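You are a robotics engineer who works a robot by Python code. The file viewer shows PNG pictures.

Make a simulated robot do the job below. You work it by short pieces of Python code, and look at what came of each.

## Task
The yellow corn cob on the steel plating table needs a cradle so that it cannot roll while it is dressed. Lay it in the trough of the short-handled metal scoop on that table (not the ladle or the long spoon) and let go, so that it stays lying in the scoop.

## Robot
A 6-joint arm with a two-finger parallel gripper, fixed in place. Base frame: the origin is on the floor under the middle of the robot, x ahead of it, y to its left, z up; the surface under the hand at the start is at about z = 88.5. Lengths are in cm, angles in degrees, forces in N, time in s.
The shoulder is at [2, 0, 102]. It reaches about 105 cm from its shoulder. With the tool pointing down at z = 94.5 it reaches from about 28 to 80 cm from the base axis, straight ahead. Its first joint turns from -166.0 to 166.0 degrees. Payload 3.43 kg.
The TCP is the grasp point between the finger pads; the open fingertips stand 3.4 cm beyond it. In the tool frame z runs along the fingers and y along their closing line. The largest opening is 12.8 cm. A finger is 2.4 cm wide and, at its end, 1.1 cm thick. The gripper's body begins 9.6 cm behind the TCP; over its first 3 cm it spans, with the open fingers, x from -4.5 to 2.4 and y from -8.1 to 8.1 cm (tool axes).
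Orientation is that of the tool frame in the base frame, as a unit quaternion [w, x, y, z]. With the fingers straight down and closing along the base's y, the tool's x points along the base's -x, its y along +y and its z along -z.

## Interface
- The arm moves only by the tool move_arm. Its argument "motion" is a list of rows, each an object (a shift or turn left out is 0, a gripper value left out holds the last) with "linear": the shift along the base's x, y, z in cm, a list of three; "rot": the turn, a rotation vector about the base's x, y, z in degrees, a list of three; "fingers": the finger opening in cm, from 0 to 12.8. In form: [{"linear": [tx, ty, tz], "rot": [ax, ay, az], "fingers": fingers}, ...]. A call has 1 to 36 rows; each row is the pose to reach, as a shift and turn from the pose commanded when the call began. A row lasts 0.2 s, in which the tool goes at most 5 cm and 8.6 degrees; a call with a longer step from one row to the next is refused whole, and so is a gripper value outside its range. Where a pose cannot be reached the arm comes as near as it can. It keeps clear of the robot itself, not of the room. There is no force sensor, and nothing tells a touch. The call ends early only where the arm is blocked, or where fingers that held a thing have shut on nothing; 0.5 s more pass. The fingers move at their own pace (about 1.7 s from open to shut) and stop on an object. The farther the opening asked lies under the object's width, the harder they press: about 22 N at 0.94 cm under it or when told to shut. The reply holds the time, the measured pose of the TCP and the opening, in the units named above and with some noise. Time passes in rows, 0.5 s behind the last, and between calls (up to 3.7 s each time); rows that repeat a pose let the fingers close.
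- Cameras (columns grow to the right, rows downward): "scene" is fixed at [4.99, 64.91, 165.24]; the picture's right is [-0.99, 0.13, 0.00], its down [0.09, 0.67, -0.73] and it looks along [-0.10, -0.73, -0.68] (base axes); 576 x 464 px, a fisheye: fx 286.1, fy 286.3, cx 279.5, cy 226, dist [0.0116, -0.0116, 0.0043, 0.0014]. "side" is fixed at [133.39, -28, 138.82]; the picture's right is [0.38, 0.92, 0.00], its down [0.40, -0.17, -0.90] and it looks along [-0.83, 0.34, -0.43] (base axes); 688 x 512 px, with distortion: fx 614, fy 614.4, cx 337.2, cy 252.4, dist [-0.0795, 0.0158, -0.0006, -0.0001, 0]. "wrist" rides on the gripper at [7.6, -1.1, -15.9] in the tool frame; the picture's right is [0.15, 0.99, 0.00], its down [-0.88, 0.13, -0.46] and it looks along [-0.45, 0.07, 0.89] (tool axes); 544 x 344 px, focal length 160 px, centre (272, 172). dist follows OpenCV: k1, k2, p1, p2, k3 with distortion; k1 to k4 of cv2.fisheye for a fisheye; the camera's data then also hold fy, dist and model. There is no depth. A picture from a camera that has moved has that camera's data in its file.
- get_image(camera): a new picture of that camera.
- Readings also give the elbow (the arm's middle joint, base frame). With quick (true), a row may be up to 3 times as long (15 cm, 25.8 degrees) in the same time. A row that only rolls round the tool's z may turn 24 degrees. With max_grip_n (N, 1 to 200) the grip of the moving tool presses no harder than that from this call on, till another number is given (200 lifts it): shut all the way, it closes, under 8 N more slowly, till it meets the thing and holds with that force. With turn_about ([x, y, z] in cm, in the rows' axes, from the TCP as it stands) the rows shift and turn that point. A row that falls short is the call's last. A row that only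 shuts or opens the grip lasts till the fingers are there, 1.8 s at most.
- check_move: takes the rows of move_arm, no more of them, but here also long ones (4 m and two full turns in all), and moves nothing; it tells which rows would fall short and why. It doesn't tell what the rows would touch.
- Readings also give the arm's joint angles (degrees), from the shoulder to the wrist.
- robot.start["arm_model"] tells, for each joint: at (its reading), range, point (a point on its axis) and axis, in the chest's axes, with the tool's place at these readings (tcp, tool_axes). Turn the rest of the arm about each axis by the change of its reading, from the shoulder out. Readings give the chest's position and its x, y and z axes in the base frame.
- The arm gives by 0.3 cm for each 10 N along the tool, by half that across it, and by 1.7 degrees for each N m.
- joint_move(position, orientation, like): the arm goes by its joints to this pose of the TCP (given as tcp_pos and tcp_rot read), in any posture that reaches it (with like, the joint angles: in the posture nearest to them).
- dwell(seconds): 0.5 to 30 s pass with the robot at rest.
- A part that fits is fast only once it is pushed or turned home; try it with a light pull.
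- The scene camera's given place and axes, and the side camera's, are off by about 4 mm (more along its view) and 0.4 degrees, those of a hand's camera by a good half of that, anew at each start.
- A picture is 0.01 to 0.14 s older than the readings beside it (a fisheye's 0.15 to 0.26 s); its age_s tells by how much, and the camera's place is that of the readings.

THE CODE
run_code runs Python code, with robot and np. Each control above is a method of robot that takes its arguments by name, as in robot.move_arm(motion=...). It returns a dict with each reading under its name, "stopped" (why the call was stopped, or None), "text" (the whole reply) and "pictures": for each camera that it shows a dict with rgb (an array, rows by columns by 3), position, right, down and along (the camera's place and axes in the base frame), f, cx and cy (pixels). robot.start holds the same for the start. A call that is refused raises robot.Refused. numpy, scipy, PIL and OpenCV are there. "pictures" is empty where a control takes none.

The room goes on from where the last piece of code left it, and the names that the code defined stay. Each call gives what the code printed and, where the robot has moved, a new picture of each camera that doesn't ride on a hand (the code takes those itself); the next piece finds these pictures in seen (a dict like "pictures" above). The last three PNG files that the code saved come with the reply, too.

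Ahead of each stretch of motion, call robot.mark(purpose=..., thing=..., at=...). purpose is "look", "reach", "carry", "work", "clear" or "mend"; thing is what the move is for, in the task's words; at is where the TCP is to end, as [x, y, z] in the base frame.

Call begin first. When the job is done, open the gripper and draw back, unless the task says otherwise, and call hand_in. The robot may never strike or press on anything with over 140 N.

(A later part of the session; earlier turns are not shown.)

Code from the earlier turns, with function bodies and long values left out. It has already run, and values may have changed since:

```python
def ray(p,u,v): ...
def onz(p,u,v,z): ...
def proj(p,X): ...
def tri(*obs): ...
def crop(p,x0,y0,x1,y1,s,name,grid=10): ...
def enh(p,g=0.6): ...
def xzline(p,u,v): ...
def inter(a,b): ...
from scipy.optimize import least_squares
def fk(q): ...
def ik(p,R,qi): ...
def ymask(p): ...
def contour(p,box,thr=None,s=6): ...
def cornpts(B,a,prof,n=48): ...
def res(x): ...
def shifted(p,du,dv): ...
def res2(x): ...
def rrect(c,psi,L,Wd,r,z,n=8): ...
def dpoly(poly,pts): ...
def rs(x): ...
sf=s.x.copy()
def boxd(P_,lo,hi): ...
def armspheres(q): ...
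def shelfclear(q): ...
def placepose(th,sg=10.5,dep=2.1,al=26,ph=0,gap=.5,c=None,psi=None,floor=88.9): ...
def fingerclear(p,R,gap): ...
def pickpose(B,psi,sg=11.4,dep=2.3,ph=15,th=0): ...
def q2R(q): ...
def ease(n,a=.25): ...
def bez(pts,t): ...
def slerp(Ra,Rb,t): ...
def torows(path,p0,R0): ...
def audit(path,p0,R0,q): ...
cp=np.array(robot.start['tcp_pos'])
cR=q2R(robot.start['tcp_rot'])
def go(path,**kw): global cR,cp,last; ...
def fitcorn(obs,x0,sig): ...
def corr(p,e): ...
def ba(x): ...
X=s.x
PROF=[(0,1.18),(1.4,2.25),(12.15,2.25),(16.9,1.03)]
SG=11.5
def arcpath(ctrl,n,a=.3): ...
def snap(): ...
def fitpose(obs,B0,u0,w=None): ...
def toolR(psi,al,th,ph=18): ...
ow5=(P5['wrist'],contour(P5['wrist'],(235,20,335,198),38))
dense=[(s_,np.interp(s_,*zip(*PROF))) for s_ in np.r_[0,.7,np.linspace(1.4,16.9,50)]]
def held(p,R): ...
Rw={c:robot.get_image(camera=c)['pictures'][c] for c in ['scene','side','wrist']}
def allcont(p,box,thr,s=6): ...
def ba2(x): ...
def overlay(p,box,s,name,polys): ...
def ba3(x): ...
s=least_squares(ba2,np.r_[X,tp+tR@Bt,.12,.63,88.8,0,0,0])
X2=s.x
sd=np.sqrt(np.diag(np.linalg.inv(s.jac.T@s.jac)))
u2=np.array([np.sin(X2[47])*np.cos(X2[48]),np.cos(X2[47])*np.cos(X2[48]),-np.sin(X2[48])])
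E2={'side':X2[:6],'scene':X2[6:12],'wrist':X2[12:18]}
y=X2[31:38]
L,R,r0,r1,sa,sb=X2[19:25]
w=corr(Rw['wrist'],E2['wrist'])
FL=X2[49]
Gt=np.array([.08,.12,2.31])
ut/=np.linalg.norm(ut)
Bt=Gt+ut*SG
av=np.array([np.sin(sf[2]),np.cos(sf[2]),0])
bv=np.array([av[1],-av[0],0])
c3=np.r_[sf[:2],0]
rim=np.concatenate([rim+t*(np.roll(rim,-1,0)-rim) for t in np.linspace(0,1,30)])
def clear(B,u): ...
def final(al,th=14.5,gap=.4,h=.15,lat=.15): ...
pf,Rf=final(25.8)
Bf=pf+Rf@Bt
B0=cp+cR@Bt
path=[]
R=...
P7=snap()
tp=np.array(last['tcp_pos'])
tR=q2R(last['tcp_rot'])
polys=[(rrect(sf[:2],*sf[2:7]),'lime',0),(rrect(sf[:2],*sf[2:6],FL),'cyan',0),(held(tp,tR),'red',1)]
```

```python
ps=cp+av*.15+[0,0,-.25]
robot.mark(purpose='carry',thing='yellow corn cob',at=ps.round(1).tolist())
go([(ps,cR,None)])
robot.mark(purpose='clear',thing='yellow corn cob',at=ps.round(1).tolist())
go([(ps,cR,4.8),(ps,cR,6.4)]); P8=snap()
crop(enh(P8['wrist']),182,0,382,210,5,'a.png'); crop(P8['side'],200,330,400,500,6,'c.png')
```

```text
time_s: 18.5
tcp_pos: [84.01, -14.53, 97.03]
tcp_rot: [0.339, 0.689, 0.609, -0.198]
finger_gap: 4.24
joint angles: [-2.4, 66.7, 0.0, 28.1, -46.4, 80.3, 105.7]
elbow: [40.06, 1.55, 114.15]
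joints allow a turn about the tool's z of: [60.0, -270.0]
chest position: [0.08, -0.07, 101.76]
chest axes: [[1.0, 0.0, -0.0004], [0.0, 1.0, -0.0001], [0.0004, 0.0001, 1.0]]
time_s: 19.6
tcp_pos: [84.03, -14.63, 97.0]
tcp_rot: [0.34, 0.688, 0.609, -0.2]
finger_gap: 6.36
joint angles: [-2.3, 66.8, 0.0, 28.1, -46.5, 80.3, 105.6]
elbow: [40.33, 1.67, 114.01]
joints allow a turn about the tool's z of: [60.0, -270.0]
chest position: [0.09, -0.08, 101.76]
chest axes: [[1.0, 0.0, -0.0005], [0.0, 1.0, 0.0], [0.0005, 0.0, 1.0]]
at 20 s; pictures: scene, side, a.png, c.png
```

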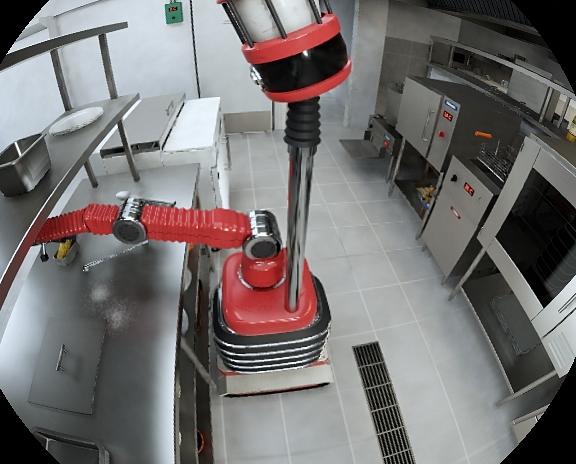

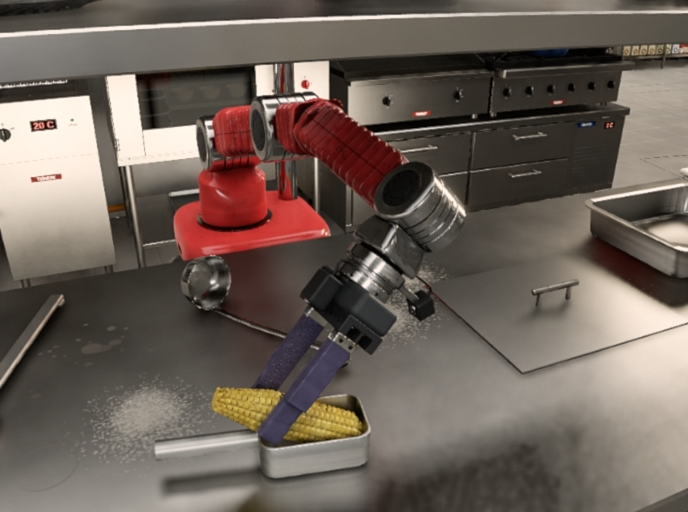

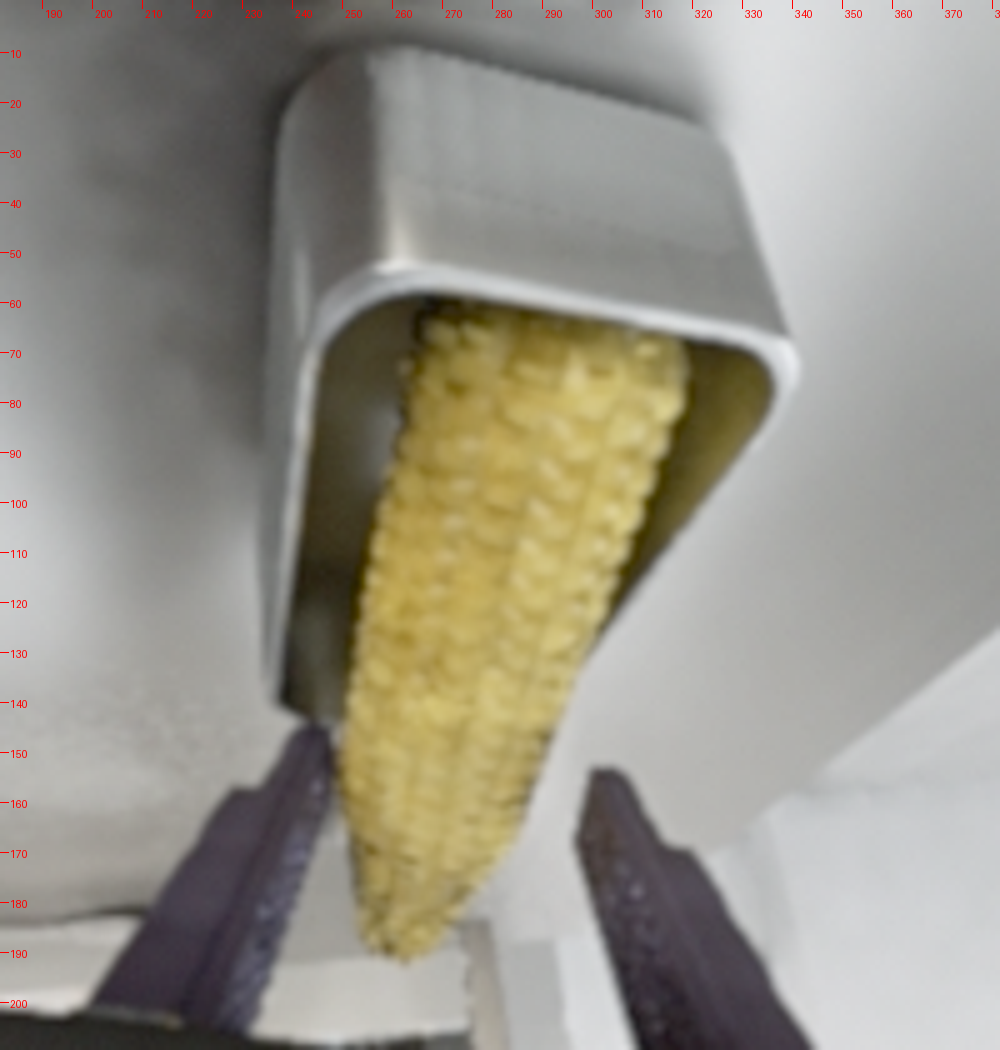

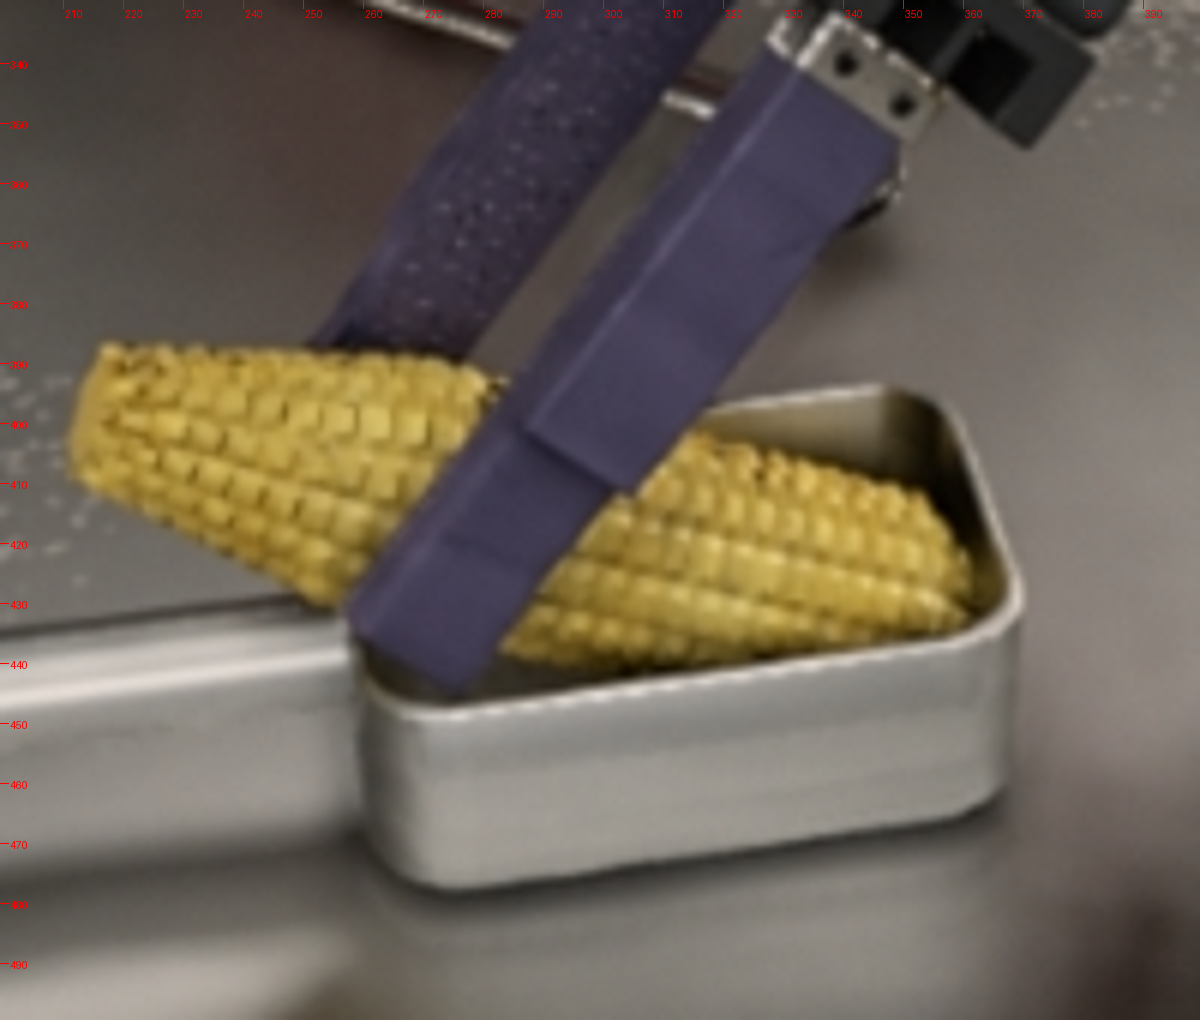

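```python
cn=held(cp,cR); cn=cn+np.outer(np.interp(cn[:,1],[-22,-6],[-.9,0]),[1,0,0])
Re=toolR(8,34,27); pe=np.array([66,1,100.8]); p1=cp-cR[:,2]*1.5+[0,0,.5]
path=[(cp+(p1-cp)*.35,cR,6.4),(p1,cR,6.4)]
ctrl=[p1,p1+[-.7,3.6,4.2],[79,-5,100.6],pe]
for t in [.1,.21,.33,.45,.57,.68,.78,.87,.94,.985,1]:
    path.append((bez(ctrl,t),slerp(cR,Re,min(1,t*1.35)),min(10,6.4+t*12)))
audit(path,cp,cR,last['joint angles'])
cl=[[round(float(boxd((cn-p)@R,[-1.2,g/2,-9],[1.2,g/2+1.2,3.4]).min()),1),round(float(boxd((cn-p)@R,[-1.2,-g/2-1.2,-9],[1.2,-g/2,3.4]).min()),1),round(float(fingerclear(p,R,g)),1)] for p,R,g in path]; print(cl)
q=last['joint angles']; sc=[]
for p,R,g in path:
    q,e=ik(p,R,q); sc.append(shelfclear(q)+1.5)
ck=robot.check_move(motion=torows(path,cp,cR))['text']; print(ck,min(sc))
if min(sc)>3 and np.min(cl[3:])>1 and np.min(cl)>0 and 'every row' in ck:
    robot.mark(purpose='clear',thing='yellow corn cob',at=pe.tolist())
    go(path); P9=snap()
    crop(enh(P9['wrist']),222,0,544,230,4,'a.png',20); crop(P9['side'],140,330,400,500,5,'c.png')
```

```text
[ 84.  -14.   97.5] step 0.7 0.0 [ -3.  67.   0.  28. -46.  81. 106.] 0.0 shelf 8.5
[ 83.9 -13.3  98.5] step 1.2 0.0 [ -3.  66.   0.  27. -46.  82. 105.] 0.0 shelf 7.5
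[ 83.5 -12.2  99.5] step 1.6 2.0 [ -4.  62.   0.  34. -48.  79. 108.] 0.0 shelf 6.6
[ 82.9 -10.9 100.4] step 1.7 2.2 [ -6.  59.   0.  41. -50.  77. 112.] 0.0 shelf 5.0
[ 81.8  -9.4 100.9] step 1.9 2.4 [ -7.  54.   0.  49. -53.  74. 117.] 0.0 shelf 3.6
[ 80.3  -7.8 101.1] step 2.2 2.4 [ -9.  50.   0.  57. -56.  72. 122.] 0.0 shelf 2.7
[ 78.3  -6.1 101.1] step 2.7 2.4 [-11.  46.   0.  65. -59.  70. 128.] 0.0 shelf 2.4
[ 75.9  -4.4 101. ] step 2.9 2.2 [-13.  43.   0.  73. -62.  69. 134.] 0.0 shelf 2.6
[ 73.4  -2.8 100.9] step 3.0 1.2 [-15.  39.   0.  80. -64.  69. 138.] 0.0 shelf 3.2
[ 70.6  -1.3 100.8] step 3.1 0.0 [-17.  36.   0.  85. -64.  70. 141.] 0.0 shelf 3.8
[ 68.2  -0.1 100.8] step 2.7 0.0 [-19.  34.   0.  89. -64.  70. 144.] 0.0 shelf 4.5
[ 66.6   0.7 100.8] step 1.8 0.0 [-20.  32.   0.  92. -64.  71. 146.] 0.0 shelf 5.1
[ 66.    1.  100.8] step 0.6 0.0 [-20.  32.   0.  93. -64.  71. 146.] 0.0 shelf 5.3
[[1.4, 0.5, 0.5], [1.5, 0.5, 1.5], [2.5, 1.5, 2.5], [3.6, 3.1, 3.6], [4.4, 4.9, 4.8], [4.9, 6.6, 6.0], [5.8, 8.7, 7.4], [7.1, 11.1, 7.2], [8.9, 13.8, 7.8], [10.9, 16.8, 9.3], [12.9, 19.3, 11.1], [14.4, 21.1, 12.5], [14.9, 21.7, 13.0]]
every row is in reach 3.897578300787151
time_s: 22.7
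tcp_pos: [66.04, 0.88, 100.97]
tcp_rot: [0.454, 0.638, 0.597, -0.171]
finger_gap: 10.03
joint angles: [-20.3, 31.5, 0.0, 93.2, -63.8, 71.0, 145.8]
elbow: [24.66, 8.23, 133.75]
joints allow a turn about the tool's z of: [20.0, -310.0]
chest position: [0.07, -0.08, 101.76]
chest axes: [[1.0, 0.0, -0.0004], [0.0, 1.0, 0.0], [0.0004, 0.0, 1.0]]
at 23 s; pictures: scene, side, a.png, c.png
```

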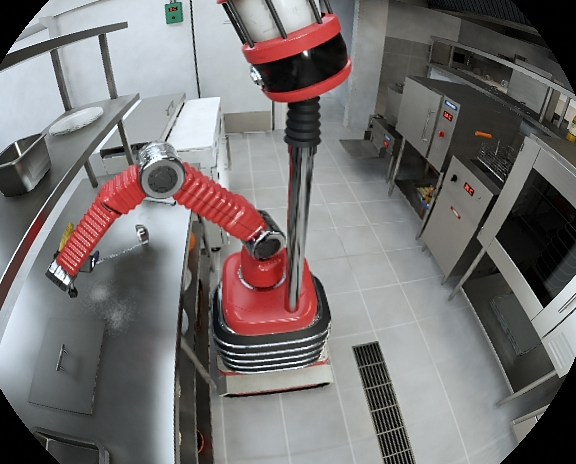

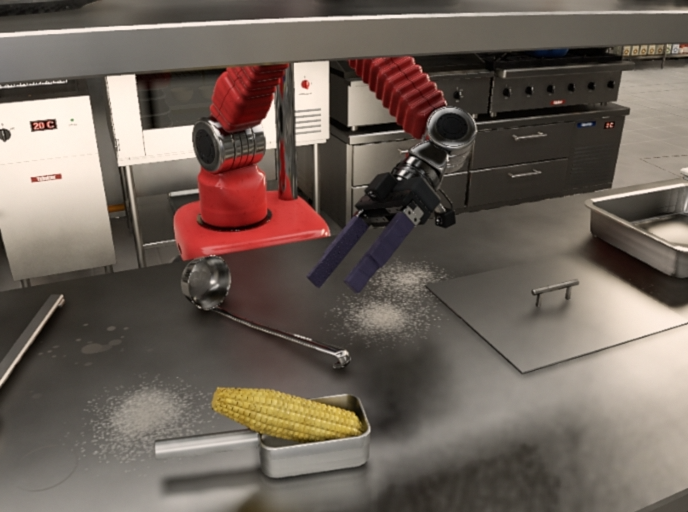

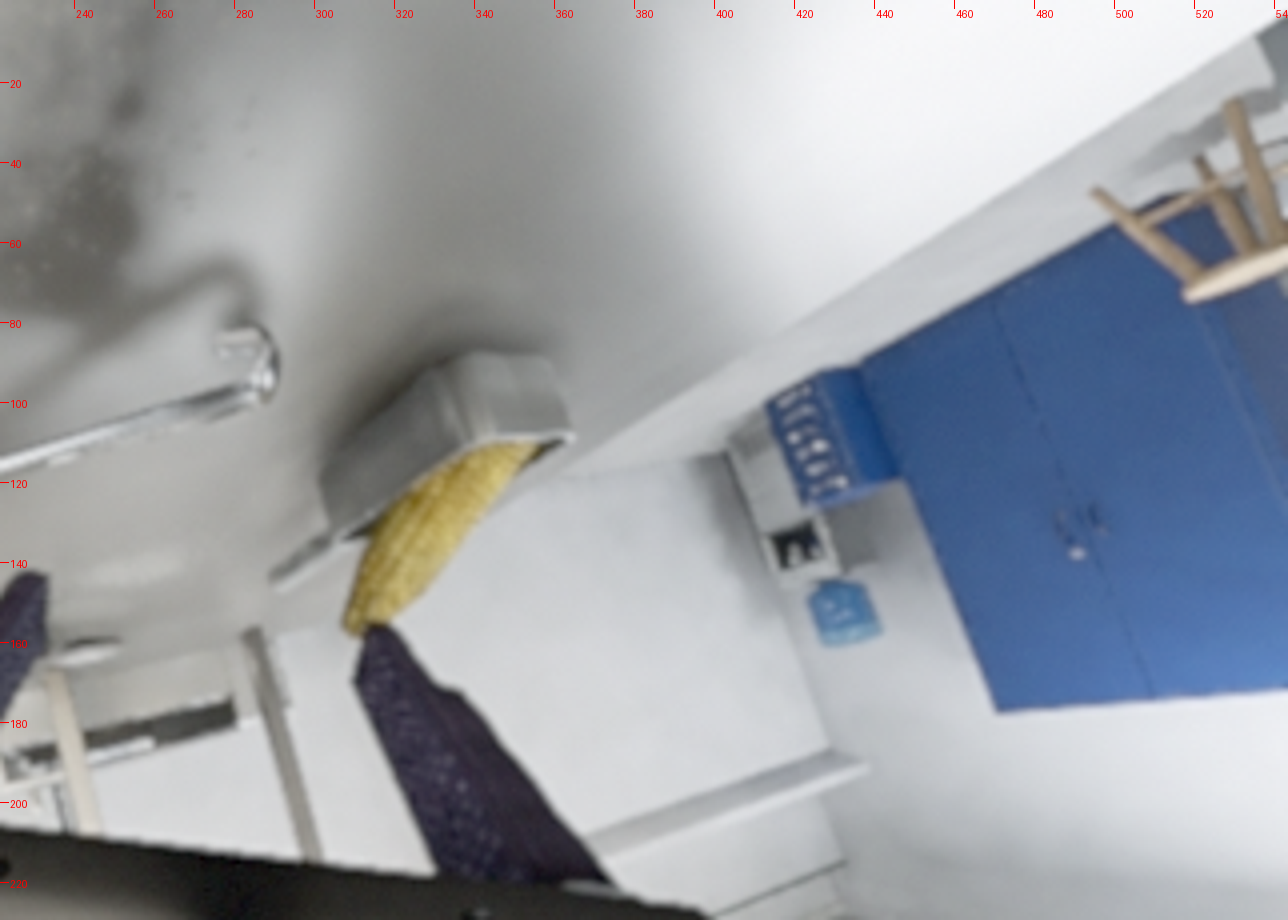

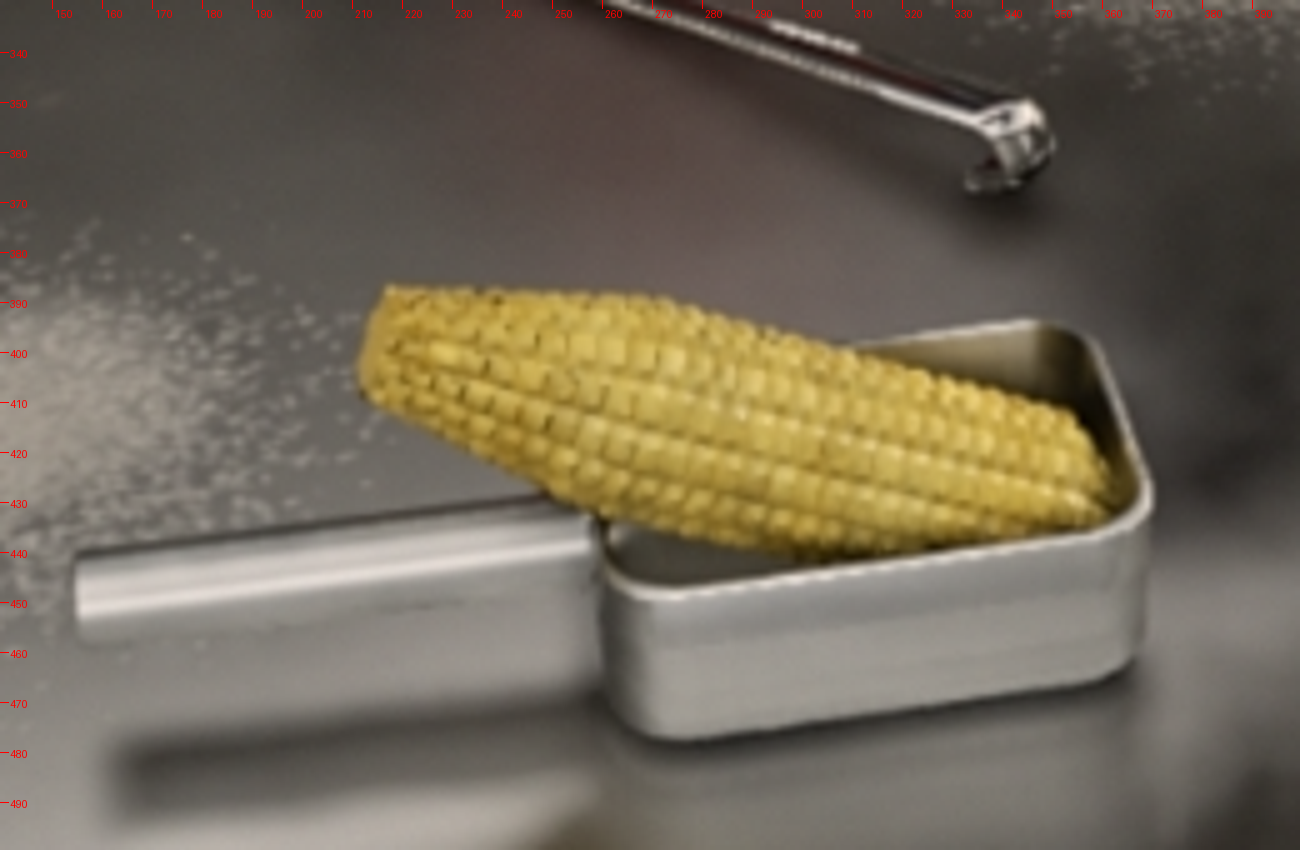

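Request:
hand_in()

```text
Handed in.
```

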